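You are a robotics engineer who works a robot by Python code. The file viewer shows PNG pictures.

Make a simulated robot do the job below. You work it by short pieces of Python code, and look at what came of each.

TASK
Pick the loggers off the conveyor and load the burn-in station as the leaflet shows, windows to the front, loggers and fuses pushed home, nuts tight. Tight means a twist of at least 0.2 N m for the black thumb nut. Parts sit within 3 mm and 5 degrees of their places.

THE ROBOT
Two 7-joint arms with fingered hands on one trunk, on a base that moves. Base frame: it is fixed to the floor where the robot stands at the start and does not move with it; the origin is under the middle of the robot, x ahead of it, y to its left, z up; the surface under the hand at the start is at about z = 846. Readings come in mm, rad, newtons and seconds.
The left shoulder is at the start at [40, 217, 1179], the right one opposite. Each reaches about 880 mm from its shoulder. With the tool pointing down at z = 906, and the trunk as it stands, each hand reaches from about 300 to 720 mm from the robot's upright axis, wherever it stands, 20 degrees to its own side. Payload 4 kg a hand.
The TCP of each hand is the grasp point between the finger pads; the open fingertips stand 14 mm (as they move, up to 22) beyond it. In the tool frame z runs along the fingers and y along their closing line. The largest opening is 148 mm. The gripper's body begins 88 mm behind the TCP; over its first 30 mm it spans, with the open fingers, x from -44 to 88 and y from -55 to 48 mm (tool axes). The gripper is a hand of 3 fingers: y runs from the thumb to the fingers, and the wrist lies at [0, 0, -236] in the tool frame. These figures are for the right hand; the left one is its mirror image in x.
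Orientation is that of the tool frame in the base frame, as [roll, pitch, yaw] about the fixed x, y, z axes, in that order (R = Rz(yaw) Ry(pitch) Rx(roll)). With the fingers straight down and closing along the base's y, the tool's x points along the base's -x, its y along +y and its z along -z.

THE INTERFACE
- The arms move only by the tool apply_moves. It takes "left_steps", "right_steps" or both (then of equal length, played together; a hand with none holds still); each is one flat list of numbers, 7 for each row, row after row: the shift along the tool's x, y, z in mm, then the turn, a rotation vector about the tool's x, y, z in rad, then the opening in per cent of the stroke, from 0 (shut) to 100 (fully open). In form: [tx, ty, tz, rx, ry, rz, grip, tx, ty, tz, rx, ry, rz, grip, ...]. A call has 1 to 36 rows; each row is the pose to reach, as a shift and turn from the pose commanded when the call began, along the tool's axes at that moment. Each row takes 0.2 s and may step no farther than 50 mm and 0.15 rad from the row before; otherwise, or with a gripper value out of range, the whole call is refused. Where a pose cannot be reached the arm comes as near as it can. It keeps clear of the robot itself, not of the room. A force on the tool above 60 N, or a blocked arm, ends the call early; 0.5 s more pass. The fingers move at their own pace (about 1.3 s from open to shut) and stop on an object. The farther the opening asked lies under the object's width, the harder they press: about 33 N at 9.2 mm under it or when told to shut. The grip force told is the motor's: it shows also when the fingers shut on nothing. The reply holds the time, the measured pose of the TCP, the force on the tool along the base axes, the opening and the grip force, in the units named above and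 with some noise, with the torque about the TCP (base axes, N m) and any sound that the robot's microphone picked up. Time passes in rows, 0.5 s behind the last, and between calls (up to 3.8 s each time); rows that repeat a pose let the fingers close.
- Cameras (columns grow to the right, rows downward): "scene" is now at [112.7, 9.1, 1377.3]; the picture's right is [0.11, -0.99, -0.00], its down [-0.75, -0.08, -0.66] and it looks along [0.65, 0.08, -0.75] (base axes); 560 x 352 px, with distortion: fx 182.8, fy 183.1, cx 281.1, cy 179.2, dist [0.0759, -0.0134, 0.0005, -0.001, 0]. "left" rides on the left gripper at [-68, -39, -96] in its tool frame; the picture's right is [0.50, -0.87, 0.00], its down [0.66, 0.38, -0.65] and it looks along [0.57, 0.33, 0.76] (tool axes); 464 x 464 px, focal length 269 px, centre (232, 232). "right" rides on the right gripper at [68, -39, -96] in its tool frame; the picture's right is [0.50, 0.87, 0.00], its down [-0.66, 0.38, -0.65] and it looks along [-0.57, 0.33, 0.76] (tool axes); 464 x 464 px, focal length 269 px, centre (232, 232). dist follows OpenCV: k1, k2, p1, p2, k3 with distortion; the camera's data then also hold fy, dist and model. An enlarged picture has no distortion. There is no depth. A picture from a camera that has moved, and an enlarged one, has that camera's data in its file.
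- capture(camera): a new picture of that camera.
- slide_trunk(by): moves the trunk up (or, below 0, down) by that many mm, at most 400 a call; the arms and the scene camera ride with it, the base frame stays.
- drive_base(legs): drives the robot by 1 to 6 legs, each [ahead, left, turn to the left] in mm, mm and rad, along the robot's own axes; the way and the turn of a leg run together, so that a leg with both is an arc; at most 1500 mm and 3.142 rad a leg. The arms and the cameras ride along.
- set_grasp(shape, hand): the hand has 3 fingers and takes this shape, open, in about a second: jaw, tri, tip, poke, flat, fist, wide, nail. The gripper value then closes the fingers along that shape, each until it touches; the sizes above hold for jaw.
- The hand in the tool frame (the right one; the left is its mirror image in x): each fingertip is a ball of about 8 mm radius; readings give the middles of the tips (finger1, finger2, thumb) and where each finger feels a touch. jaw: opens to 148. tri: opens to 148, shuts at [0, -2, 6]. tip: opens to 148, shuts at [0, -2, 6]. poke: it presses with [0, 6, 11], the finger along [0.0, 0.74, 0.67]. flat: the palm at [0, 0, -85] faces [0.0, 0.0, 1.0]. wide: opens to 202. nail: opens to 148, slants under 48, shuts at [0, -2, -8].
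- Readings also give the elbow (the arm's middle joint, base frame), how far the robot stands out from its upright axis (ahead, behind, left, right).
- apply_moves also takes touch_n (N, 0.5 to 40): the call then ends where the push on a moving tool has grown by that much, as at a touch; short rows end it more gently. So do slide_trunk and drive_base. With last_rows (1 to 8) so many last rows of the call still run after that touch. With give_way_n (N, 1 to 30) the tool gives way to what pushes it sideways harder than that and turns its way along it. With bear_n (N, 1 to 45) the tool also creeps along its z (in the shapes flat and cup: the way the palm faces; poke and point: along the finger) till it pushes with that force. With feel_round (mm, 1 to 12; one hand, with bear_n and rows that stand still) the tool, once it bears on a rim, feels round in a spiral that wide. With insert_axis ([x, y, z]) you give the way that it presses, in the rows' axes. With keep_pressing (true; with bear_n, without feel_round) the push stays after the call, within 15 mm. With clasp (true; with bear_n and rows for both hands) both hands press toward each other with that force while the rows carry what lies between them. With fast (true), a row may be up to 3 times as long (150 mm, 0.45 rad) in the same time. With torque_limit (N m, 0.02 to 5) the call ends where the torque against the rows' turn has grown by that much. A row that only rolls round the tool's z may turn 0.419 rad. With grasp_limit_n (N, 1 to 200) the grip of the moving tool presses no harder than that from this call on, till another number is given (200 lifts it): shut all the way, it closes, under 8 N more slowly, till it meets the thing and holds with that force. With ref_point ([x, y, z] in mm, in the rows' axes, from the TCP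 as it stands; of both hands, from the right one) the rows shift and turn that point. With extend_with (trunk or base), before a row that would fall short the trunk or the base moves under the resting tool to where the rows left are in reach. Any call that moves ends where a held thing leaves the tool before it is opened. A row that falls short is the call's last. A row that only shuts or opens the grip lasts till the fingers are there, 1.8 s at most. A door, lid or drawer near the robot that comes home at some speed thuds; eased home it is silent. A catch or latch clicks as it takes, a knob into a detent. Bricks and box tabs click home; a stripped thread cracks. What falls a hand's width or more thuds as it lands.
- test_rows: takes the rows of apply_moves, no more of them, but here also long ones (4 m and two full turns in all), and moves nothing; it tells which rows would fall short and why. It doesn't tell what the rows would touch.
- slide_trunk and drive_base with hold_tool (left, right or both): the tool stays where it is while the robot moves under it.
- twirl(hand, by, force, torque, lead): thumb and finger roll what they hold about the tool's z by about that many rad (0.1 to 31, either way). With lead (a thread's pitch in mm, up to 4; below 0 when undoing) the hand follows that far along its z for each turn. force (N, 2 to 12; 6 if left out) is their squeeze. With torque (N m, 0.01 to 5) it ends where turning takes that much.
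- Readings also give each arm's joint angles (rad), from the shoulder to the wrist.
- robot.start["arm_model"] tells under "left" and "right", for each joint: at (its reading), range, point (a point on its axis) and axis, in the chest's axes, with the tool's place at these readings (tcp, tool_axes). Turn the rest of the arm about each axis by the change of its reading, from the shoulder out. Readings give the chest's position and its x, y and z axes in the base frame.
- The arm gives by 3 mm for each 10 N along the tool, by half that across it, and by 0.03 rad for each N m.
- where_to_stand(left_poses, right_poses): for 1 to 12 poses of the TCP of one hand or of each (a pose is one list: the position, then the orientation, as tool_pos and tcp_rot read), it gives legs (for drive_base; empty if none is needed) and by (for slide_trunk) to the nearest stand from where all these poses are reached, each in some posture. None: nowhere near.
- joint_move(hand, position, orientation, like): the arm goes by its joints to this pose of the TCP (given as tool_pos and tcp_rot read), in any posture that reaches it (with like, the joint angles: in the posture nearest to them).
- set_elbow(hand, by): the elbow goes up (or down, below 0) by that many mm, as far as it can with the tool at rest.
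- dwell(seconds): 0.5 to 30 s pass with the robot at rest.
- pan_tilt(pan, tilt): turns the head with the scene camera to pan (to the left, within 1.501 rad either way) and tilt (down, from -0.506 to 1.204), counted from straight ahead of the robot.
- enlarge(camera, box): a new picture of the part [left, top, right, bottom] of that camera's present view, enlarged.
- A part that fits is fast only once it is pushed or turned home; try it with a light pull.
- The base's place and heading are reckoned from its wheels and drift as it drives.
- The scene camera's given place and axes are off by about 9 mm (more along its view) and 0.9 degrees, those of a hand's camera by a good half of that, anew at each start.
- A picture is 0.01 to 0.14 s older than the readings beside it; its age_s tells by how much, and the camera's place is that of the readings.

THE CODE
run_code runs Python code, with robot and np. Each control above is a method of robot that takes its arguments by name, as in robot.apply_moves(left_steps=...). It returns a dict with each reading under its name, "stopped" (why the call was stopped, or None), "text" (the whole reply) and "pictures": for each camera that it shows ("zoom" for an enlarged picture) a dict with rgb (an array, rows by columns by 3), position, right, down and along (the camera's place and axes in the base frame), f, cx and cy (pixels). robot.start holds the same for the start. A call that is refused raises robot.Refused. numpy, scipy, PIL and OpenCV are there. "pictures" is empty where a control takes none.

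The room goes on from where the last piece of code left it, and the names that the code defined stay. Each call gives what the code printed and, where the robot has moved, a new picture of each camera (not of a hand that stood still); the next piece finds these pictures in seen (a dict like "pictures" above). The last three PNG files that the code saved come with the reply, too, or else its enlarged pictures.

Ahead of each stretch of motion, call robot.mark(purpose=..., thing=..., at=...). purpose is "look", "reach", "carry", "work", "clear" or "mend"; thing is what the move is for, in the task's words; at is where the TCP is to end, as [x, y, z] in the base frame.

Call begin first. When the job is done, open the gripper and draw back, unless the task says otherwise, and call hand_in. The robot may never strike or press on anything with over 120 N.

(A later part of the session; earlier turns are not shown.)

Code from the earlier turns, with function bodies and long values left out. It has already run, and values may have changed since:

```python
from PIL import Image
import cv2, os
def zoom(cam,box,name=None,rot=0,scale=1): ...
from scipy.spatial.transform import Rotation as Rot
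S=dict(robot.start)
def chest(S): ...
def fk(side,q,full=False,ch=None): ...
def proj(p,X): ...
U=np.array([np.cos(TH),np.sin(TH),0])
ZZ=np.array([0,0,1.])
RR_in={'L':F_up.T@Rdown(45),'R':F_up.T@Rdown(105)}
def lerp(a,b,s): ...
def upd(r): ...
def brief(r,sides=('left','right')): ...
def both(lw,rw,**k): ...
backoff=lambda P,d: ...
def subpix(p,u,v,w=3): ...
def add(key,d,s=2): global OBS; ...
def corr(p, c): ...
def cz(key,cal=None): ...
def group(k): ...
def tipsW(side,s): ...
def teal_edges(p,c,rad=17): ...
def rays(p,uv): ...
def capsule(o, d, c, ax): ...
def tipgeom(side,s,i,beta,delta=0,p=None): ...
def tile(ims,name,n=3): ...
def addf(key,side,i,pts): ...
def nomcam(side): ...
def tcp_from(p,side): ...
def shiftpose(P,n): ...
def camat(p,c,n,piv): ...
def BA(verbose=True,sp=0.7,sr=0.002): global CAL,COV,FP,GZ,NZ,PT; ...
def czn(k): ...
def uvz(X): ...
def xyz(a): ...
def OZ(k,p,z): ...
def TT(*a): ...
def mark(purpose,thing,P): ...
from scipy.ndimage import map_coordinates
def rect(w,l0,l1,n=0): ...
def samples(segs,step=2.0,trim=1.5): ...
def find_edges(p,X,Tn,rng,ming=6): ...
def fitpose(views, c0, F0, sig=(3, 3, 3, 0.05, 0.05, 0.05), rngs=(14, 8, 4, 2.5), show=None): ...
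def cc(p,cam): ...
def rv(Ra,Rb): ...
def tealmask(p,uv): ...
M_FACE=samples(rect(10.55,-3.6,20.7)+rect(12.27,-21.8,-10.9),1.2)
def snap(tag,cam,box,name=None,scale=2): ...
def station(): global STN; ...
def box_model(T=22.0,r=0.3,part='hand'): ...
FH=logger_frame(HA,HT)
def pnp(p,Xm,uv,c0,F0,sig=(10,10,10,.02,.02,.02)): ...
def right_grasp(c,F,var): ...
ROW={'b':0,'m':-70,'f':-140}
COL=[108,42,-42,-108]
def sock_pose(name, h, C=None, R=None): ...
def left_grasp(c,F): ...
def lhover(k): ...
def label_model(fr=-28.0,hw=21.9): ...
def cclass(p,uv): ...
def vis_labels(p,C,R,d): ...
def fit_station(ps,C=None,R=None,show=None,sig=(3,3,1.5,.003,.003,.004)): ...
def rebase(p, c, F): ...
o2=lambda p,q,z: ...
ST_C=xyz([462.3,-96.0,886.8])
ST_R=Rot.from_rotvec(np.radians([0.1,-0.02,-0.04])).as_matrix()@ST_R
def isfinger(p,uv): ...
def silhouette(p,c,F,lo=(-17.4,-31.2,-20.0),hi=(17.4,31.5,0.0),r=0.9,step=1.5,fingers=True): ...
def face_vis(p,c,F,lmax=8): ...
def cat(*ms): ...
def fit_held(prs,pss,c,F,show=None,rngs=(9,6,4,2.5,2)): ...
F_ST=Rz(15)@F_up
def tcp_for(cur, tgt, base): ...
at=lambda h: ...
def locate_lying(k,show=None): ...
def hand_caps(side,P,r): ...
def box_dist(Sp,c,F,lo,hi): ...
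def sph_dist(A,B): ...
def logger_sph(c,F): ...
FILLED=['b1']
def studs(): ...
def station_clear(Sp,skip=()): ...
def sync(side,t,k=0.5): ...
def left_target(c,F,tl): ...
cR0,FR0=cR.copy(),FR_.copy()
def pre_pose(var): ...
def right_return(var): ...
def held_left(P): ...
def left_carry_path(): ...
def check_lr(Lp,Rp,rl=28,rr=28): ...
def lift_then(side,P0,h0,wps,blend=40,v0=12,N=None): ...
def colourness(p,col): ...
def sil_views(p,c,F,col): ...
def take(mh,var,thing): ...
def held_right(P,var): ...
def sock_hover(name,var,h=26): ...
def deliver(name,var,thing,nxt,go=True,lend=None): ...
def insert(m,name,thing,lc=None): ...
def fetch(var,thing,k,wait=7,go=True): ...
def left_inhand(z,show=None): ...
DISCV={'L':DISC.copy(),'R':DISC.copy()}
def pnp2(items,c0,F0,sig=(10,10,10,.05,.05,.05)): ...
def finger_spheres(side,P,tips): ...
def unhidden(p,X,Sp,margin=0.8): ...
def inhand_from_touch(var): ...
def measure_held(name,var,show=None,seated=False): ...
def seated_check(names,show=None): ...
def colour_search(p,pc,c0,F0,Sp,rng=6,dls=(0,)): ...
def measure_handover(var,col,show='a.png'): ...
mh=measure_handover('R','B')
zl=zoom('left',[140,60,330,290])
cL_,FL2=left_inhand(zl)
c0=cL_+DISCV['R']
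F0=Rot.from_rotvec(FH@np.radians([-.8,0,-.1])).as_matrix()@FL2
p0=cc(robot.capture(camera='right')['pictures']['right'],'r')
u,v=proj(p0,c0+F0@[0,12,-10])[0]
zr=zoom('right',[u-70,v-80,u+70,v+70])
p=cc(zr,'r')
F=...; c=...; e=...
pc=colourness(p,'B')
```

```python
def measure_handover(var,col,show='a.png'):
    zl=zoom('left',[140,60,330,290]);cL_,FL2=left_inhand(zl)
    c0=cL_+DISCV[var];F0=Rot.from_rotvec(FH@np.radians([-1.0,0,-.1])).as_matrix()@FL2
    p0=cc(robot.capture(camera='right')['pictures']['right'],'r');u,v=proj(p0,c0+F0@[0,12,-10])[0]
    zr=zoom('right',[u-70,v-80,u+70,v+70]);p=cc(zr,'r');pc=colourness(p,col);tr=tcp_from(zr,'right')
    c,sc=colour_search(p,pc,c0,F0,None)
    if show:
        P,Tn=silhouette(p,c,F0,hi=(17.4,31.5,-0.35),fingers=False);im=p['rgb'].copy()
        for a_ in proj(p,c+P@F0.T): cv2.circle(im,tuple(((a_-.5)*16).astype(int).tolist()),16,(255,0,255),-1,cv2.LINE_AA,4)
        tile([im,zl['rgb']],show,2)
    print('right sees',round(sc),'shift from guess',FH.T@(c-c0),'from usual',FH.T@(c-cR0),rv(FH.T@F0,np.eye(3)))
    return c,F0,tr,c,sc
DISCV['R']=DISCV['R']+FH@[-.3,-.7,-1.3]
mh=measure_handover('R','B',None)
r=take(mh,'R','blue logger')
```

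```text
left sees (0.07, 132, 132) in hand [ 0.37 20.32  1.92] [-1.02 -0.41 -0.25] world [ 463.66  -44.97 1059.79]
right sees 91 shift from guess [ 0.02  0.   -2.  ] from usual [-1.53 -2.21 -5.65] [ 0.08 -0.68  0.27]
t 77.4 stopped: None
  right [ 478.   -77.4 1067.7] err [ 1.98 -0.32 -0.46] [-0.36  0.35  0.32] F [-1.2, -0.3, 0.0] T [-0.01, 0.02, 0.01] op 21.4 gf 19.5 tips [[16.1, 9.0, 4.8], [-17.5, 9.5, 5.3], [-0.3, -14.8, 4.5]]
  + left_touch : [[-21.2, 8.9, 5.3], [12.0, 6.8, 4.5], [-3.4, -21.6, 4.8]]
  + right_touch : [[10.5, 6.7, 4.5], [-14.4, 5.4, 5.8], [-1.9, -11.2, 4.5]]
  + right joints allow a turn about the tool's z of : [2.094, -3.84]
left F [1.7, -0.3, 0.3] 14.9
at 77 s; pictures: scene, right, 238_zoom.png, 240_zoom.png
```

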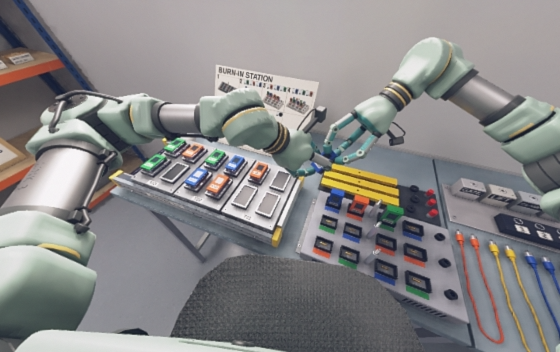

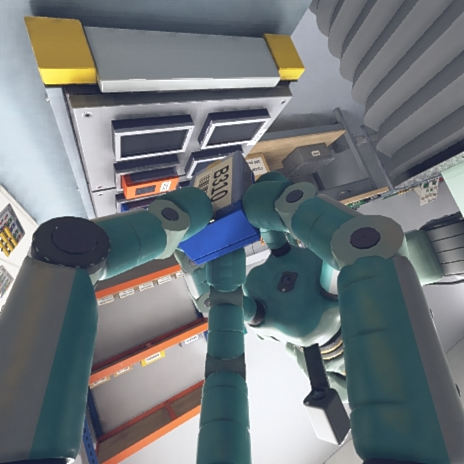

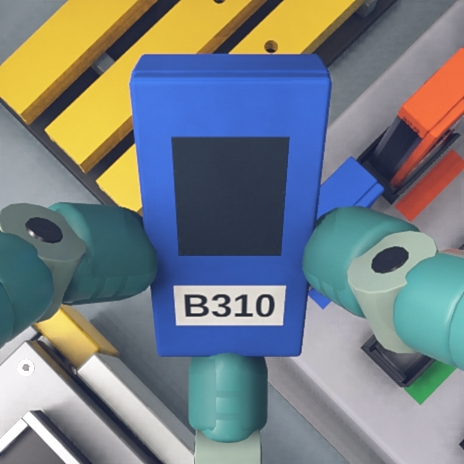

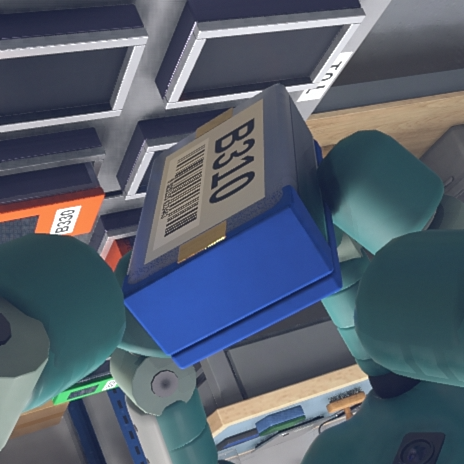

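```python
def vis_sockets(p,C,R,d):
    Ps=[];Ts=[];cclass(p,np.array([[5.,5.]]));hsv=p['hsv'];h,w=hsv.shape[:2]
    for r_,u0 in ROW.items():
        for v0 in COL:
            o=np.array([u0-.1,v0,0.]);c=C+R@o
            if (c-p['position'])@p['along']<30: continue
            P,Tn=silhouette(p,c,R,lo=(-14.45,-22.6,0),hi=(14.45,22.6,12.6),r=0.05,step=3.,fingers=False)
            k=(np.abs(Tn[:,2])<.5)&((np.abs(Tn[:,0])>.5)&(np.abs(P[:,0])<9)|(np.abs(Tn[:,1])>.5)&(np.abs(P[:,1])<18));P,Tn=P[k],Tn[k]
            X=c+P@R.T;uv=proj(p,X);t=proj(p,X+Tn@R.T*.2)-uv;t/=np.linalg.norm(t,axis=1)[:,None];n=np.c_[-t[:,1],t[:,0]]
            n*=np.sign(((uv-proj(p,c+6*ZZ))*n).sum(1))[:,None];px=d*p['f']/((X-p['position'])@p['along'])
            a_=uv-n*px[:,None];b_=uv+n*px[:,None]
            ok=(np.minimum(a_,b_).min(1)>2)&(np.maximum(a_,b_)[:,0]<w-2)&(np.maximum(a_,b_)[:,1]<h-2)
            if not ok.any(): continue
            ia=hsv[a_[ok,1].astype(int),a_[ok,0].astype(int)].astype(int);ib=hsv[b_[ok,1].astype(int),b_[ok,0].astype(int)].astype(int)
            g=(ia[:,2]<80)&(ia[:,1]<110)&(ia[:,0]>100)&(ib[:,2]>ia[:,2]+30)&(ib[:,1]<60)
            Ps+=list(P[ok][g]+o);Ts+=list(Tn[ok][g])
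    return np.array(Ps).reshape(-1,3),np.array(Ts).reshape(-1,3)
def fit_station(ps,C=None,R=None,show=None,sig=(2,2,1,.002,.002,.003)):
    C=ST_C if C is None else C;R=ST_R if R is None else R;best=None
    def M(p,c,F,d): return cat(vis_labels(p,c,F,d),vis_sockets(p,c,F,min(d,2.5)))
    c,F,q=fitpose([(p,M(p,C,R,3)) for p in ps],C,R,sig=sig,rngs=(10,6,4))
    return fitpose([(p,M(p,c,F,1.0)) for p in ps],c,F,sig=sig,rngs=(2.5,2),show=show)
r=deliver('b3','R','blue logger','c3f')
x=fit_station([cc(zoom('right',[0,0,464,330]),'r'),cc(zoom('right',[150,80,320,275]),'r')],show='c.png');print(x[2],uvz(x[0]),rv(x[1],ST_R))
m=measure_held('b3','R',show='a.png');lc=locate_lying('c3f','b.png')
```

```text
16 16 left clearance [1, 1, 4, 18, 36, 74, 126, 188, 244, 305, 369, 435, 501, 530, 533, 533] station clearance [77, 77, 77, 77, 71, 64, 62, 60, 45, 43, 49, 60, 54, 31, 31, 31]
every row is in reach
t 82.1 stopped: None
  left [ 440.7  322.7 1000.1] err [ 0.34  0.04 -0.21] [-0.07 -0.32  0.07] F [0.9, 0.5, 0.3] T [0.01, -0.04, -0.02] op 55.6 gf 0.0 tips [[-30.7, 17.7, 5.4], [30.7, 18.3, 5.8], [0.3, -35.8, 5.4]]
  right [ 395.1 -320.9  975.3] err [2.15 0.82 1.9 ] [-0.32  0.41 -0.15] F [0.3, 0.1, -0.6] T [0.01, -0.01, -0.01] op 21.6 gf 25.1 tips [[15.0, 8.9, 4.2], [-17.5, 9.5, 5.3], [-0.2, -15.1, 4.2]]
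  + right_touch : [[10.1, 5.7, 5.1], [-14.2, 5.8, 4.7], [-2.2, -10.9, 4.0]]
  + left joints allow a turn about the tool's z of : [1.92, -4.538]
  + right joints allow a turn about the tool's z of : [3.491, -3.142]
(0.07, 120, 123) [462.49 -95.35 888.43] [-0.24 -0.05  0.01]
b3 fits (0.1, 153, 156) (0.12, 497, 497) (0.24, 122, 154) 
 foot [-1.05  1.28 27.05] tilt [-1.76 -0.26 -2.69] from touch guess [1.06 0.91 0.29] [ 0.52  2.49 -1.39] station [462.5  -95.36 888.4 ]
c3f (0.15, 129, 132) found [360.81 426.08 960.34] off [2.46 0.38 4.34] [-0.28 -1.05  0.04] tcp [ 441.43  322.53 1000.42] reading [440.7, 322.7, 1000.1]
at 82 s; pictures: scene, right, left, c.png, b.png
```

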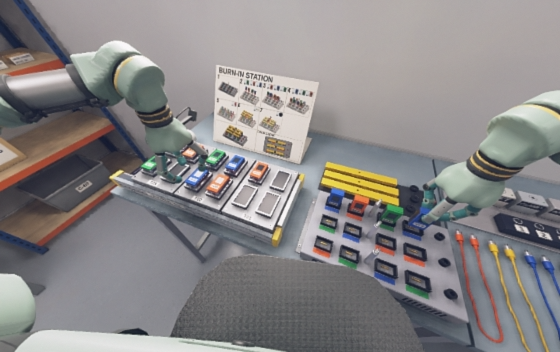

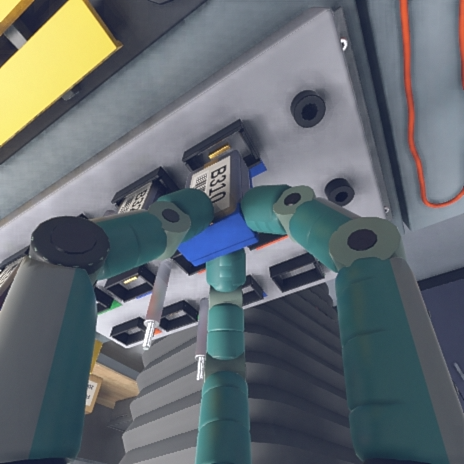

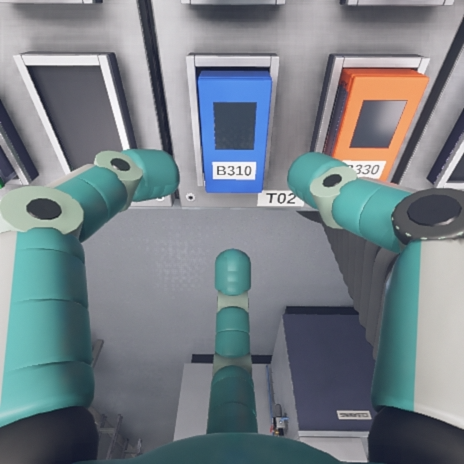

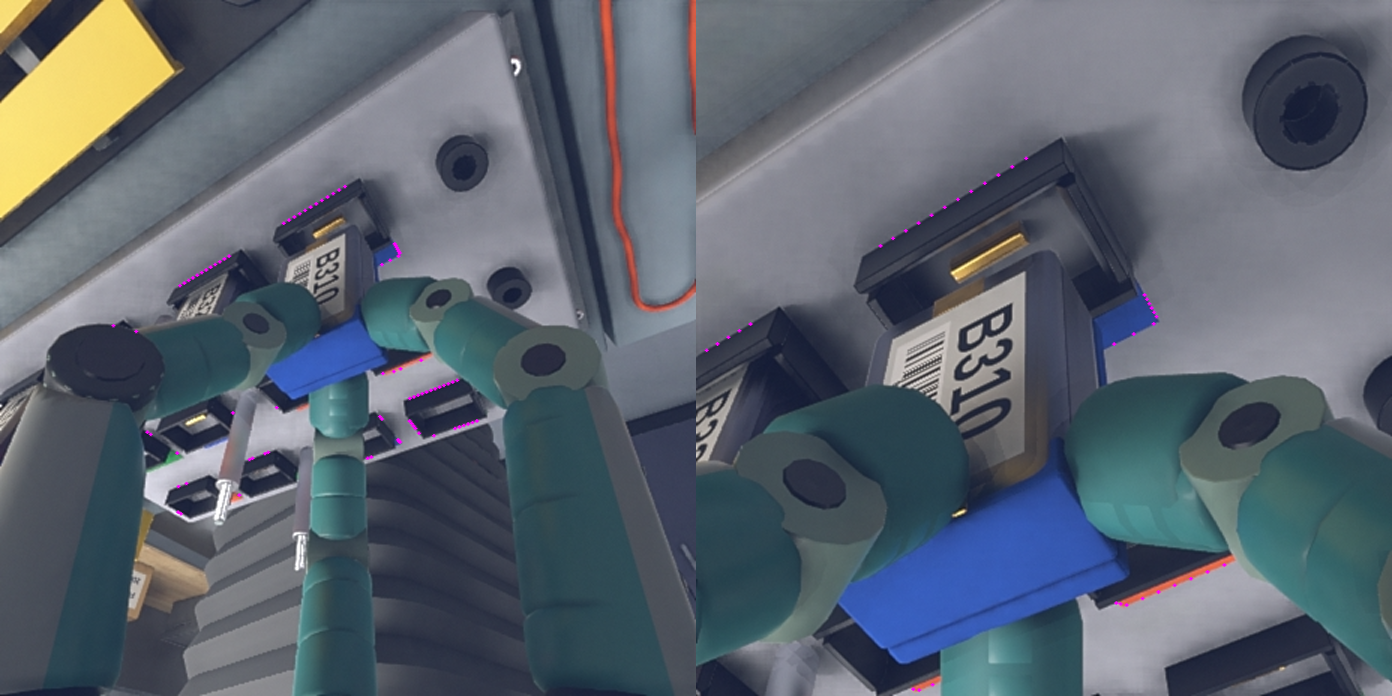

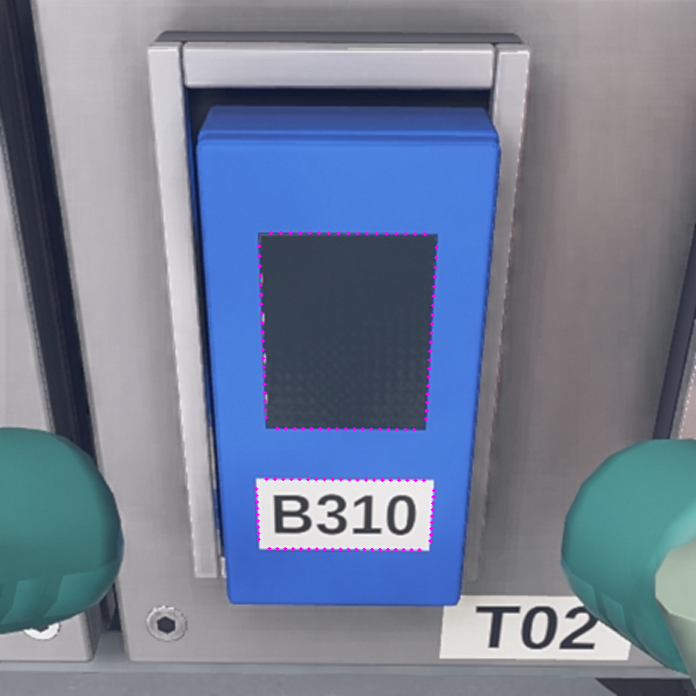

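```python
_tile=tile
def tile(ims,name,n=3):
    _tile(ims,name,n);im=Image.open(name)
    if im.width>1700: im.resize((1700,int(im.height*1700/im.width)),Image.LANCZOS).save(name)
m=measure_held('b3','R',show='a.png')
```

```text
b3 fits (0.09, 132, 136) (0.12, 489, 489) (0.25, 123, 154) 
 foot [-1.05  1.27 27.07] tilt [-1.82 -0.28 -2.63] from touch guess [1.09 0.86 0.31] [ 0.52  2.42 -1.46] station [462.47 -95.34 888.34]
at 82 s; pictures: a.png
```

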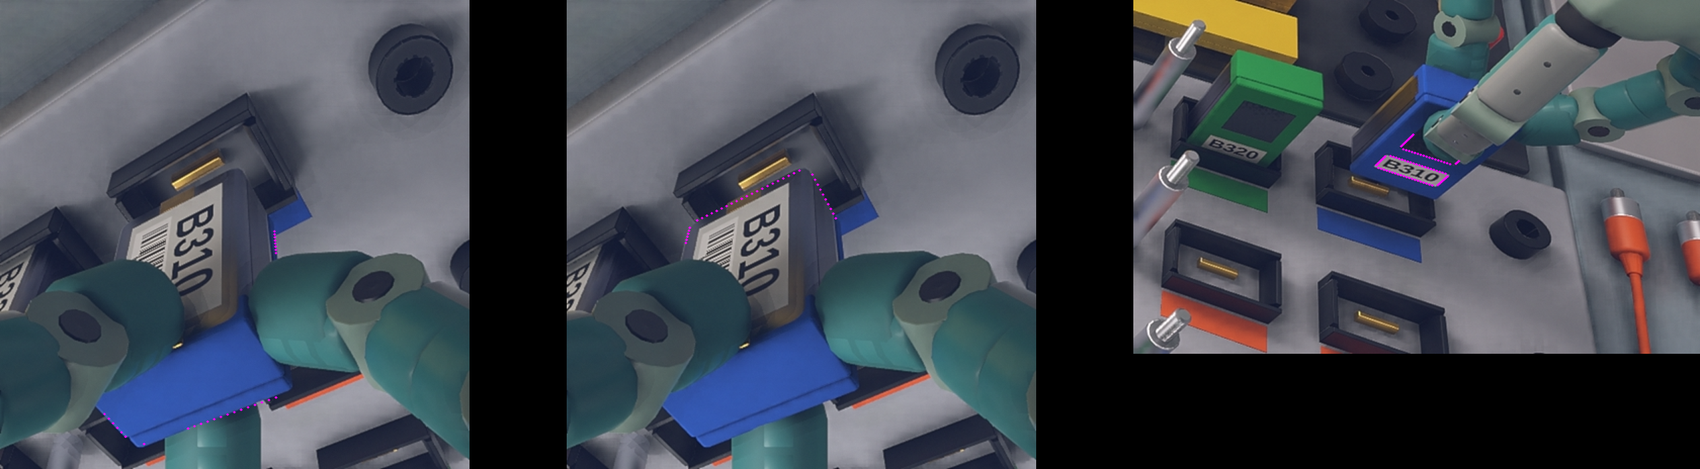

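```python
def damp(m,var,k=0.5):
    c,F=m['cur'];F0=m['tcp'][1]@RR_in[var].T;foot=c+F@[0,-31.2,-10];F2=lerp((c,F0),(c,F),k)[1]
    mm=dict(m);mm['cur']=(foot-F2@[0,-31.2,-10],F2);return mm
r=insert(damp(m,'R'),'b3','blue logger',lc)
```

```text
t 85.0 stopped: stopped in row 12 (right hand): the force on the tool changed by as much as was asked; the commanded pose now lies on the row's line, as far along as the tool got
  left [442.4 322.4 957. ] err [ 1.8  -0.04 -0.58] [-0.04 -0.43 -0.08] F [-0.9, 0.3, 0.1] T [-0.02, -0.04, 0.01] op 36.8 gf 2.8 tips [[-24.6, 14.6, 5.9], [20.1, 11.6, 6.1], [-0.3, -26.6, 6.2]]
  right [ 395.5 -325.3  947. ] err [ 1.   -1.48  8.39] [-0.48  0.37 -0.08] F [-1.1, 0.1, 1.1] T [0.0, 0.0, 0.01] op 22.0 gf 25.2 tips [[14.6, 8.2, 3.8], [-17.5, 9.5, 5.3], [-0.2, -15.1, 4.2]]
  + left_touch : [[-21.3, 10.1, 6.1], [13.9, 9.2, 5.6], [-3.0, -21.2, 6.0]]
  + right_touch : [[10.7, 5.2, 3.7], [-15.0, 5.8, 5.3], [-2.0, -11.5, 3.8]]
  + left joints allow a turn about the tool's z of : [2.094, -4.538]
  + right joints allow a turn about the tool's z of : [3.491, -3.142]
  + heard : snap
  + stopped in row 12 (right hand) : the force on the tool changed by as much as was asked; the commanded pose now lies on the row's line, as far along as the tool got
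height of foot by the arm [ 1.01 -1.5  -0.11] heard snap
at 85 s; pictures: scene, right, left
```

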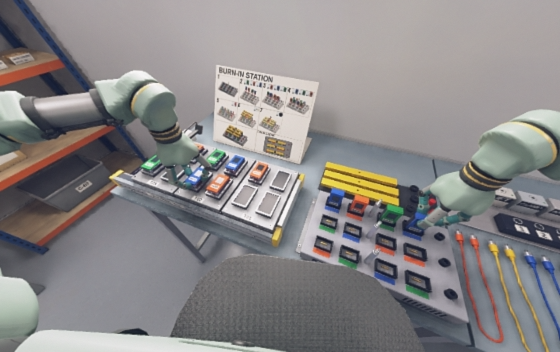

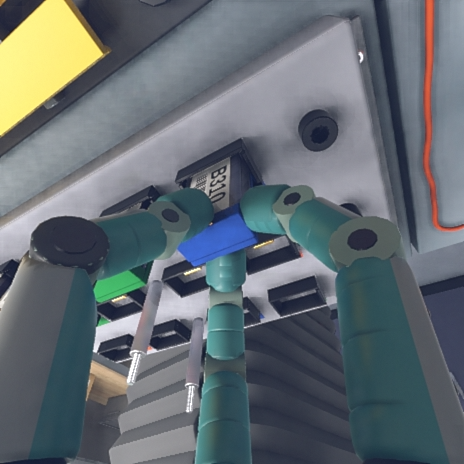

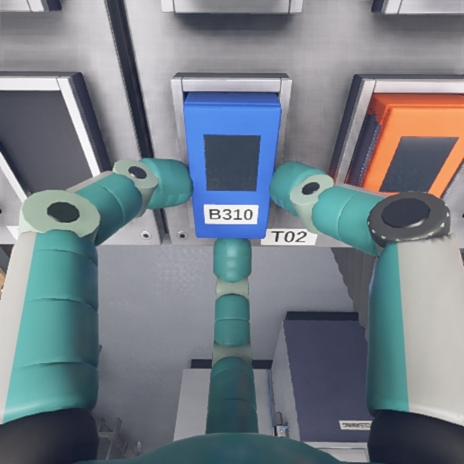

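```python
station();snap('rb3w','right',[0,0,464,380]);snap('rb3h','right',[270,85,365,180],'c.png')
FILLED.append('b3')
r=fetch('L','blue logger','c3f')
mh=measure_handover('L','B');seated_check(['b3'])
```

```text
21 23 hands [221, 168, 114, 63, 36, 24, 23, 24] station [2, 2, 2, 2, 8, 21, 52, 71, 78] lying [20, 21, 25, 31, 51, 59, 58, 59, 67, 63, 70, 90, 99, 99, 99]
every row is in reach
t 90.8 stopped: None
  left [ 461.6  -32.7 1044.3] err [ 1.85 -0.46 -0.75] [ 0.11 -0.22  0.08] F [0.3, 0.5, -1.4] T [0.03, 0.02, 0.05] op 35.7 gf 14.6 tips [[-23.3, 14.3, 4.6], [17.2, 10.8, 4.9], [0.4, -25.0, 4.9]]
  right [ 498.2  -93.  1095. ] err [-0.07 -0.49 -1.98] [-0.33  0.57  0.37] F [0.1, 0.2, -0.8] T [0.0, 0.0, -0.01] op 39.9 gf 0.1 tips [[24.3, 13.2, 6.6], [-23.7, 14.3, 5.9], [0.3, -27.9, 6.3]]
  + left_touch : [[-21.0, 10.4, 5.3], [13.2, 7.7, 5.9], [-2.8, -21.1, 5.2]]
  + left joints allow a turn about the tool's z of : [3.665, -4.363]
  + right joints allow a turn about the tool's z of : [1.222, -4.712]
left sees (0.12, 132, 132) in hand [ 1.46 18.98  1.45] [-0.18  0.01  0.57] world [ 469.5   -42.55 1060.09]
right sees 83 shift from guess [-1.5  0.  -1.5] from usual [ 1.82 -0.22 -4.61] [ 0.88 -0.13  0.88]
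b3 (0.43, 92, 100) off [-0.01  0.05  0.35] [ 0.01  1.   -2.38]
at 91 s; pictures: scene, right, left, c.png, a.png
```

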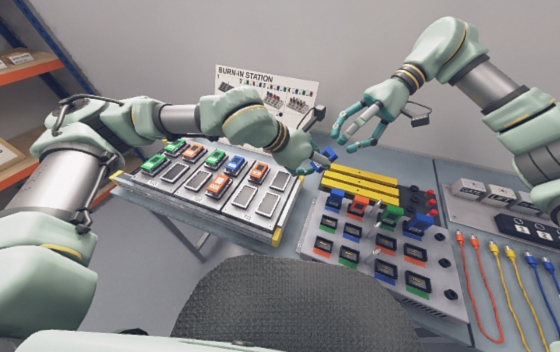

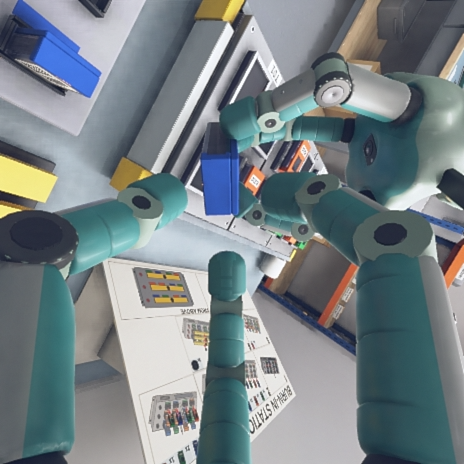

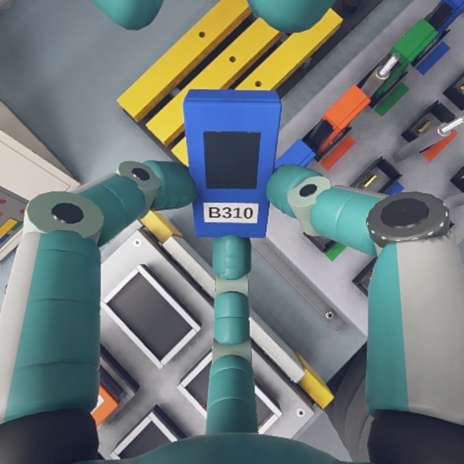

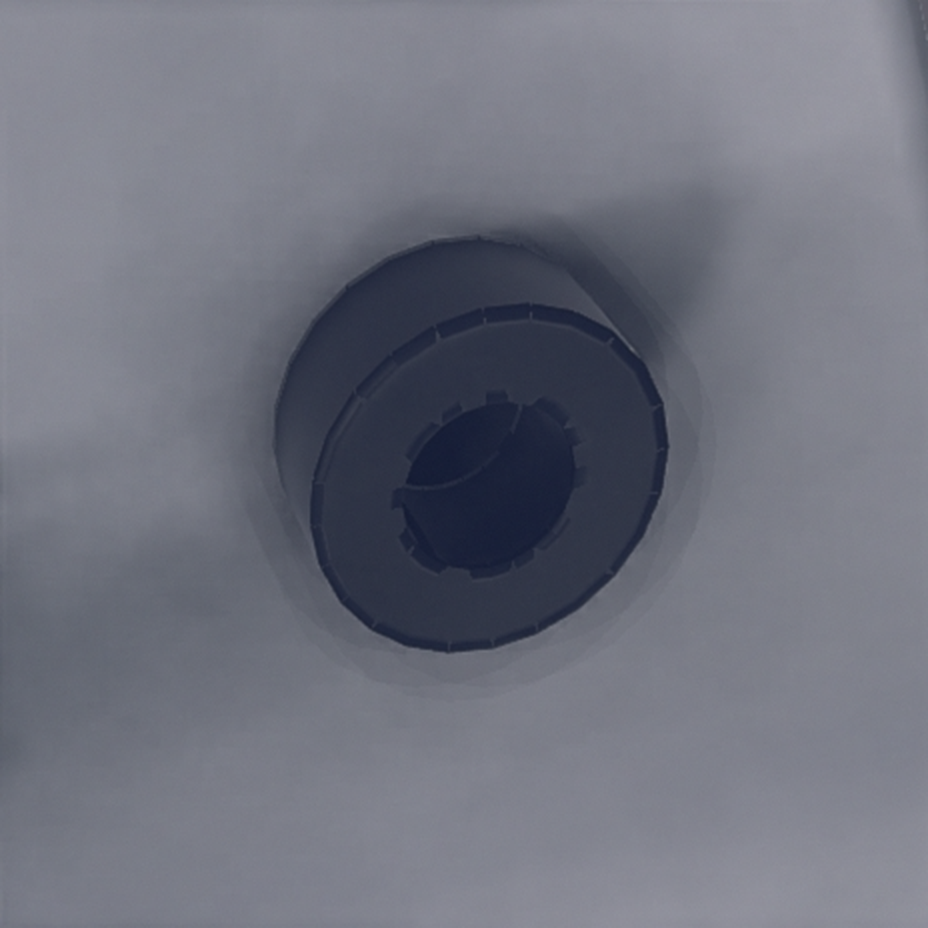

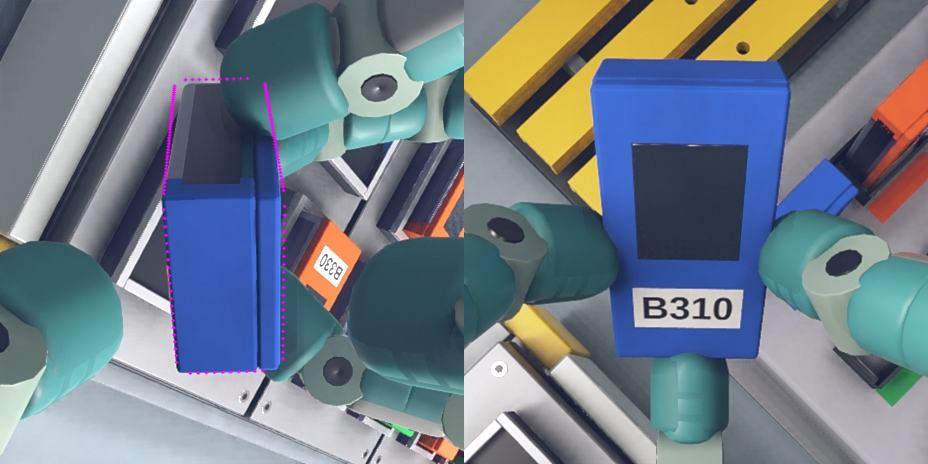

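```python
def held_ok(side): return all(x is not None for x in S.get(side+'_touch',[None])) and S[side+'_gripper_force']>8
r=take(mh,'L','blue logger')
assert held_ok('right') and not r['stopped']
r=deliver('m1','L','blue logger','c3b')
m=measure_held('m1','L',show='a.png');lc=locate_lying('c3b','b.png')
```

```text
t 93.6 stopped: None
  right [ 486.9  -70.1 1069.2] err [-1.14  1.68 -1.12] [-0.02  0.58  0.17] F [1.0, 0.8, 0.7] T [0.0, -0.04, -0.03] op 23.4 gf 24.9 tips [[15.1, 8.8, 5.0], [-15.5, 9.2, 5.0], [-0.4, -16.2, 5.1]]
  + left_touch : [[-20.7, 9.9, 4.6], [12.1, 7.8, 5.0], [-2.5, -21.2, 4.8]]
  + right_touch : [[11.9, 5.3, 4.6], [-12.1, 6.9, 5.2], [2.2, -11.7, 5.7]]
  + right joints allow a turn about the tool's z of : [1.047, -4.887]
left F [0.6, -1.5, 0.2] 14.7
16 16 left clearance [4, 4, 7, 19, 31, 52, 84, 123, 149, 182, 224, 272, 324, 357, 360, 360] station clearance [79, 79, 79, 79, 75, 69, 65, 64, 64, 66, 69, 59, 38, 20, 20, 20]
every row is in reach
t 98.9 stopped: None
  left [ 536.6  297.7 1000.8] err [ 2.78 -0.95  0.49] [-0.23 -0.6  -0.16] F [0.2, -0.6, 0.0] T [0.01, -0.01, 0.01] op 56.9 gf 0.0 tips [[-30.9, 17.4, 5.3], [30.9, 17.9, 6.3], [0.3, -35.9, 5.8]]
  right [ 362.8 -149.4  972.8] err [-3.11 -0.03 -0.89] [-0.28  0.25  0.15] F [-0.3, 0.2, 0.0] T [0.03, 0.02, 0.02] op 23.6 gf 25.0 tips [[15.1, 8.8, 5.0], [-15.0, 8.7, 3.4], [-0.4, -16.2, 5.1]]
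  + right_touch : [[13.5, 4.9, 4.4], [-11.1, 7.1, 3.3], [1.8, -11.8, 5.1]]
  + left joints allow a turn about the tool's z of : [1.92, -4.538]
  + right joints allow a turn about the tool's z of : [1.92, -4.887]
m1 fits (0.21, 157, 158) (0.14, 496, 496) (0.32, 140, 196) 
 foot [-4.1   1.53 26.23] tilt [2.08 0.27 1.51] from touch guess [-0.09 -0.04 -0.3 ] [-0.06 -1.3   2.49] station [462.14 -95.99 886.09]
c3b (0.16, 129, 132) found [456.3  426.71 960.01] off [1.47 0.02 4.  ] [-0.29 -1.1   0.06] tcp [ 535.16  297.78 1001.34] reading [536.6, 297.7, 1000.8]
at 99 s; pictures: scene, right, left, a.png, b.png
```

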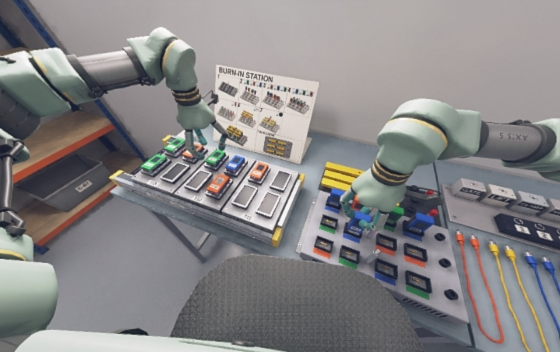

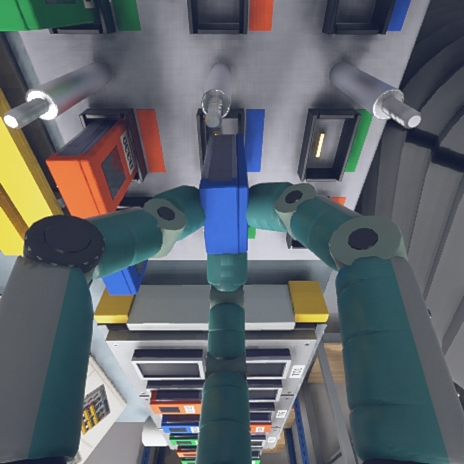

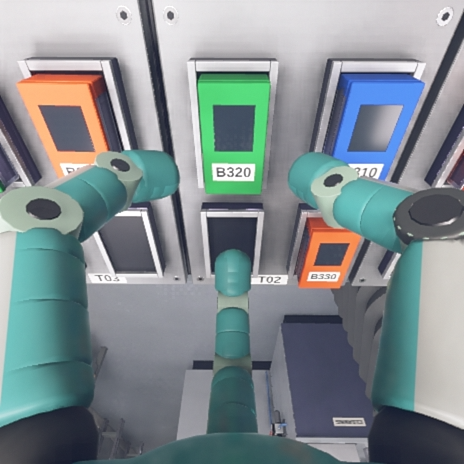

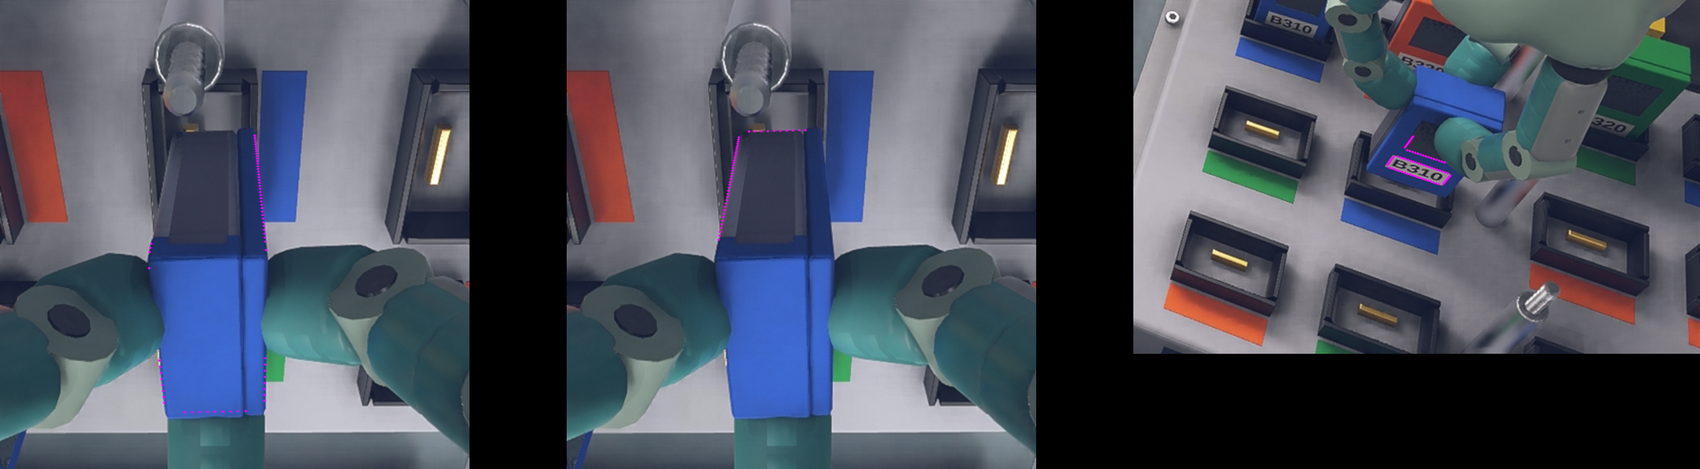

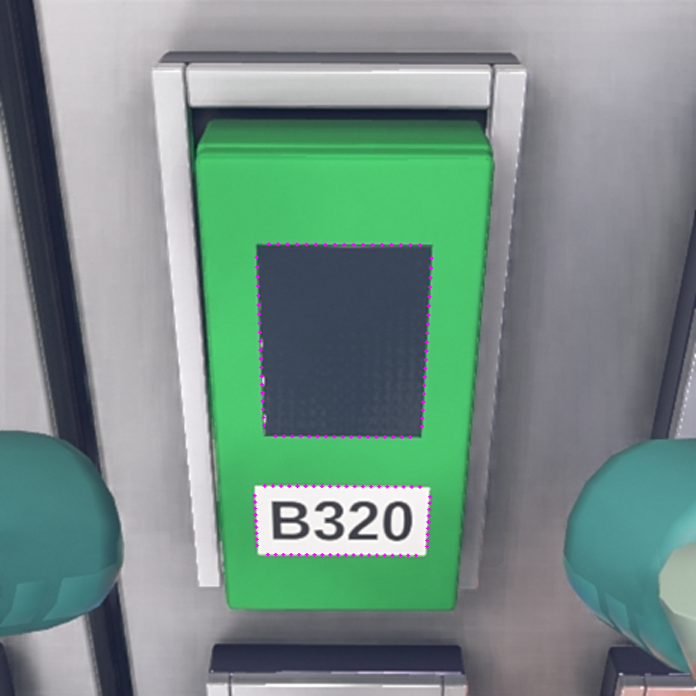

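```python
def seated(r): return r['stopped'] and 'snap' in str(r.get('heard')) and 'pop' not in str(r.get('heard'))
r=insert(damp(m,'L',.6),'m1','blue logger',lc)
assert seated(r)
FILLED.append('m1')
r=fetch('L','green logger','c3b')
mh=measure_handover('L','G');seated_check(['m1'],'b.png')
```

```text
t 101.9 stopped: stopped in row 12 (right hand): the force on the tool changed by as much as was asked; the commanded pose now lies on the row's line, as far along as the tool got
  left [535.2 298.1 957.2] err [ 1.11 -0.1   0.06] [-0.23 -0.6  -0.21] F [-1.1, -0.1, -0.1] T [0.02, -0.03, 0.02] op 39.5 gf 2.0 tips [[-26.8, 15.5, 6.4], [16.9, 10.8, 6.1], [-0.1, -30.0, 6.0]]
  right [ 368.4 -149.2  948.1] err [0.4  1.29 9.68] [-0.23  0.44  0.05] F [-3.7, 1.2, 1.6] T [0.02, -0.01, 0.04] op 23.9 gf 25.0 tips [[15.1, 8.8, 5.0], [-15.0, 8.7, 3.4], [-0.2, -16.1, 3.9]]
  + left_touch : [None, [11.5, 7.2, 5.5], None]
  + right_touch : [[13.6, 4.7, 3.6], [-9.7, 6.8, 3.9], [1.9, -12.3, 4.3]]
  + left joints allow a turn about the tool's z of : [1.92, -4.538]
  + right joints allow a turn about the tool's z of : [1.745, -4.887]
  + heard : snap
  + stopped in row 12 (right hand) : the force on the tool changed by as much as was asked; the commanded pose now lies on the row's line, as far along as the tool got
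height of foot by the arm [0.41 1.31 1.18] heard snap
21 18 hands [208, 170, 138, 100, 66, 42, 28, 24] station [3, 3, 3, 3, 9, 20, 45, 69, 78] lying [20, 22, 25, 31, 50, 59, 58, 59, 57, 57, 66, 89, 99, 99, 99]
every row is in reach
t 109.2 stopped: None
  left [ 459.3  -32.2 1044.8] err [-0.45  0.04 -0.25] [-0.01 -0.54 -0.21] F [-0.2, -0.1, -0.4] T [0.02, -0.01, 0.01] op 38.4 gf 14.6 tips [[-22.4, 14.4, 5.1], [14.8, 8.9, 5.1], [0.1, -25.2, 5.2]]
  right [ 501.1  -92.8 1094.9] err [ 2.83 -0.29 -2.08] [-0.16  0.19  0.09] F [-0.5, 0.7, 1.0] T [0.02, 0.02, 0.0] op 40.5 gf 0.2 tips [[25.4, 14.6, 6.2], [-23.4, 13.8, 6.7], [0.5, -27.2, 5.7]]
  + left_touch : [[-19.4, 9.3, 5.5], [10.9, 5.7, 4.7], [-3.0, -22.7, 5.2]]
  + left joints allow a turn about the tool's z of : [3.665, -4.363]
  + right joints allow a turn about the tool's z of : [1.222, -4.712]
left sees (0.15, 132, 132) in hand [ 0.66 21.53  1.28] [-1.31 -0.3  -0.58] world [ 465.83  -44.46 1060.14]
right sees 95 shift from guess [ 2.51  0.   -0.98] from usual [ 1.7  -0.31 -3.93] [ 0.09 -0.53  0.01]
m1 (0.09, 77, 100) off [-0.    0.21  0.22] [-0.15  1.18  0.27]
at 109 s; pictures: scene, right, left, a.png, b.png
```

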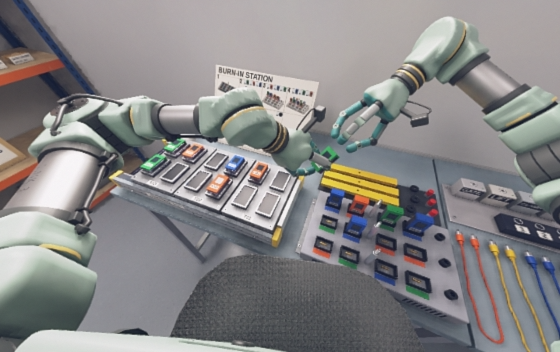

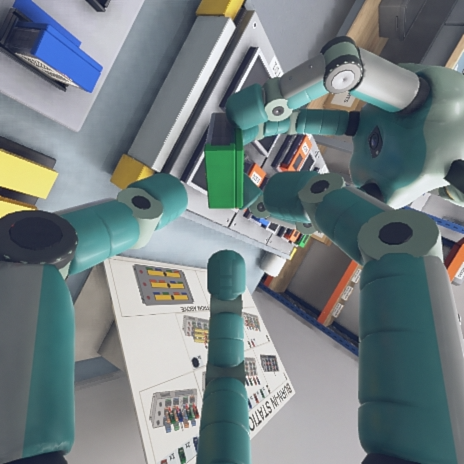

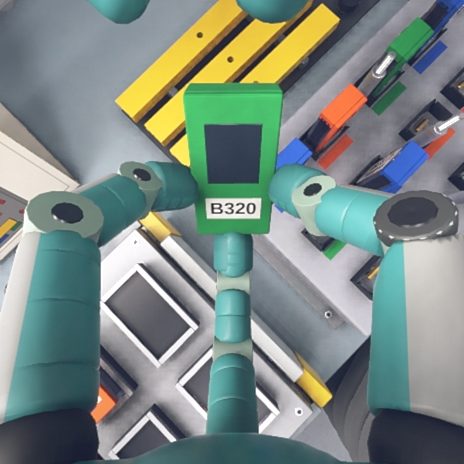

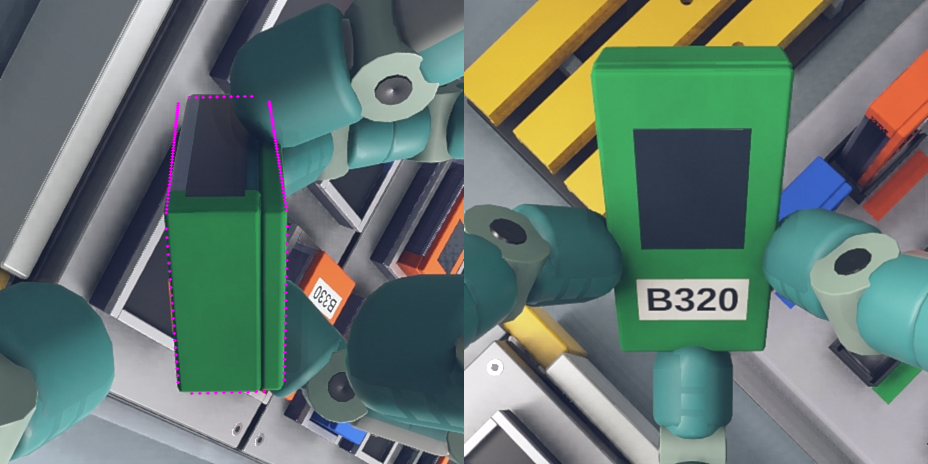

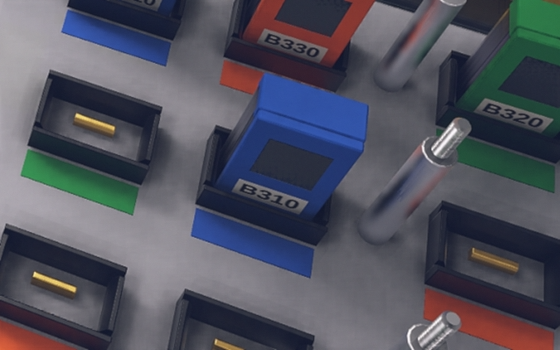

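```python
r=take(mh,'L','green logger')
assert held_ok('right') and not r['stopped']
r=deliver('m0','L','green logger','c1b')
m=measure_held('m0','L',show='a.png');lc=locate_lying('c1b','b.png')
```

```text
t 111.8 stopped: None
  right [ 488.8  -71.4 1069.5] err [ 1.07 -0.65 -0.72] [-0.06  0.36  0.11] F [0.1, 0.2, 0.6] T [0.01, 0.0, 0.04] op 21.5 gf 18.0 tips [[15.3, 10.1, 4.9], [-12.9, 7.5, 4.7], [0.4, -16.1, 5.6]]
  + left_touch : [[-20.5, 9.4, 5.2], [8.8, 6.3, 4.8], [-2.8, -21.9, 4.3]]
  + right_touch : [[12.4, 4.6, 5.4], [-7.9, 5.1, 5.8], [2.2, -11.8, 4.6]]
  + right joints allow a turn about the tool's z of : [1.222, -4.712]
left F [-0.6, -0.7, 0.1] 10.5
16 16 left clearance [4, 4, 6, 18, 28, 37, 47, 55, 60, 56, 65, 87, 117, 139, 142, 142] station clearance [80, 80, 80, 80, 77, 72, 68, 66, 66, 67, 70, 69, 55, 31, 31, 31]
every row is in reach
t 116.9 stopped: None
  left [ 491.4  139.8 1000.6] err [ 0.52 -0.18  0.29] [-0.4  -0.64 -0.21] F [0.0, 0.5, 0.1] T [0.02, -0.02, 0.0] op 55.6 gf 0.0 tips [[-31.0, 17.6, 5.8], [31.9, 18.8, 6.3], [0.4, -35.9, 5.4]]
  right [383.  -86.1 974.8] err [ 0.3  -0.56  0.99] [-0.12  0.33 -0.19] F [-0.4, -0.1, 0.2] T [0.01, 0.01, 0.0] op 21.5 gf 24.8 tips [[15.5, 9.3, 5.7], [-12.1, 7.3, 3.3], [0.4, -16.1, 5.6]]
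  + right_touch : [[14.1, 4.4, 5.0], [-8.5, 5.4, 4.4], [2.2, -11.9, 4.9]]
  + left joints allow a turn about the tool's z of : [2.269, -4.189]
  + right joints allow a turn about the tool's z of : [1.745, -4.887]
m0 fits (0.23, 131, 136) (0.13, 403, 403) (0.31, 155, 190) 
 foot [-3.1  -1.37 26.86] tilt [3.34 1.03 0.36] from touch guess [ 0.45 -0.01  0.43] [-0.76 -0.4   3.79] station [463.34 -96.35 886.33]
c1b (0.11, 130, 132) found [456.67 261.69 958.7 ] off [ 2.25 -0.63  2.69] [-0.21 -0.93  0.02] tcp [ 491.48  139.21 1000.53] reading [491.4, 139.8, 1000.6]
at 117 s; pictures: scene, right, left, a.png, b.png
```

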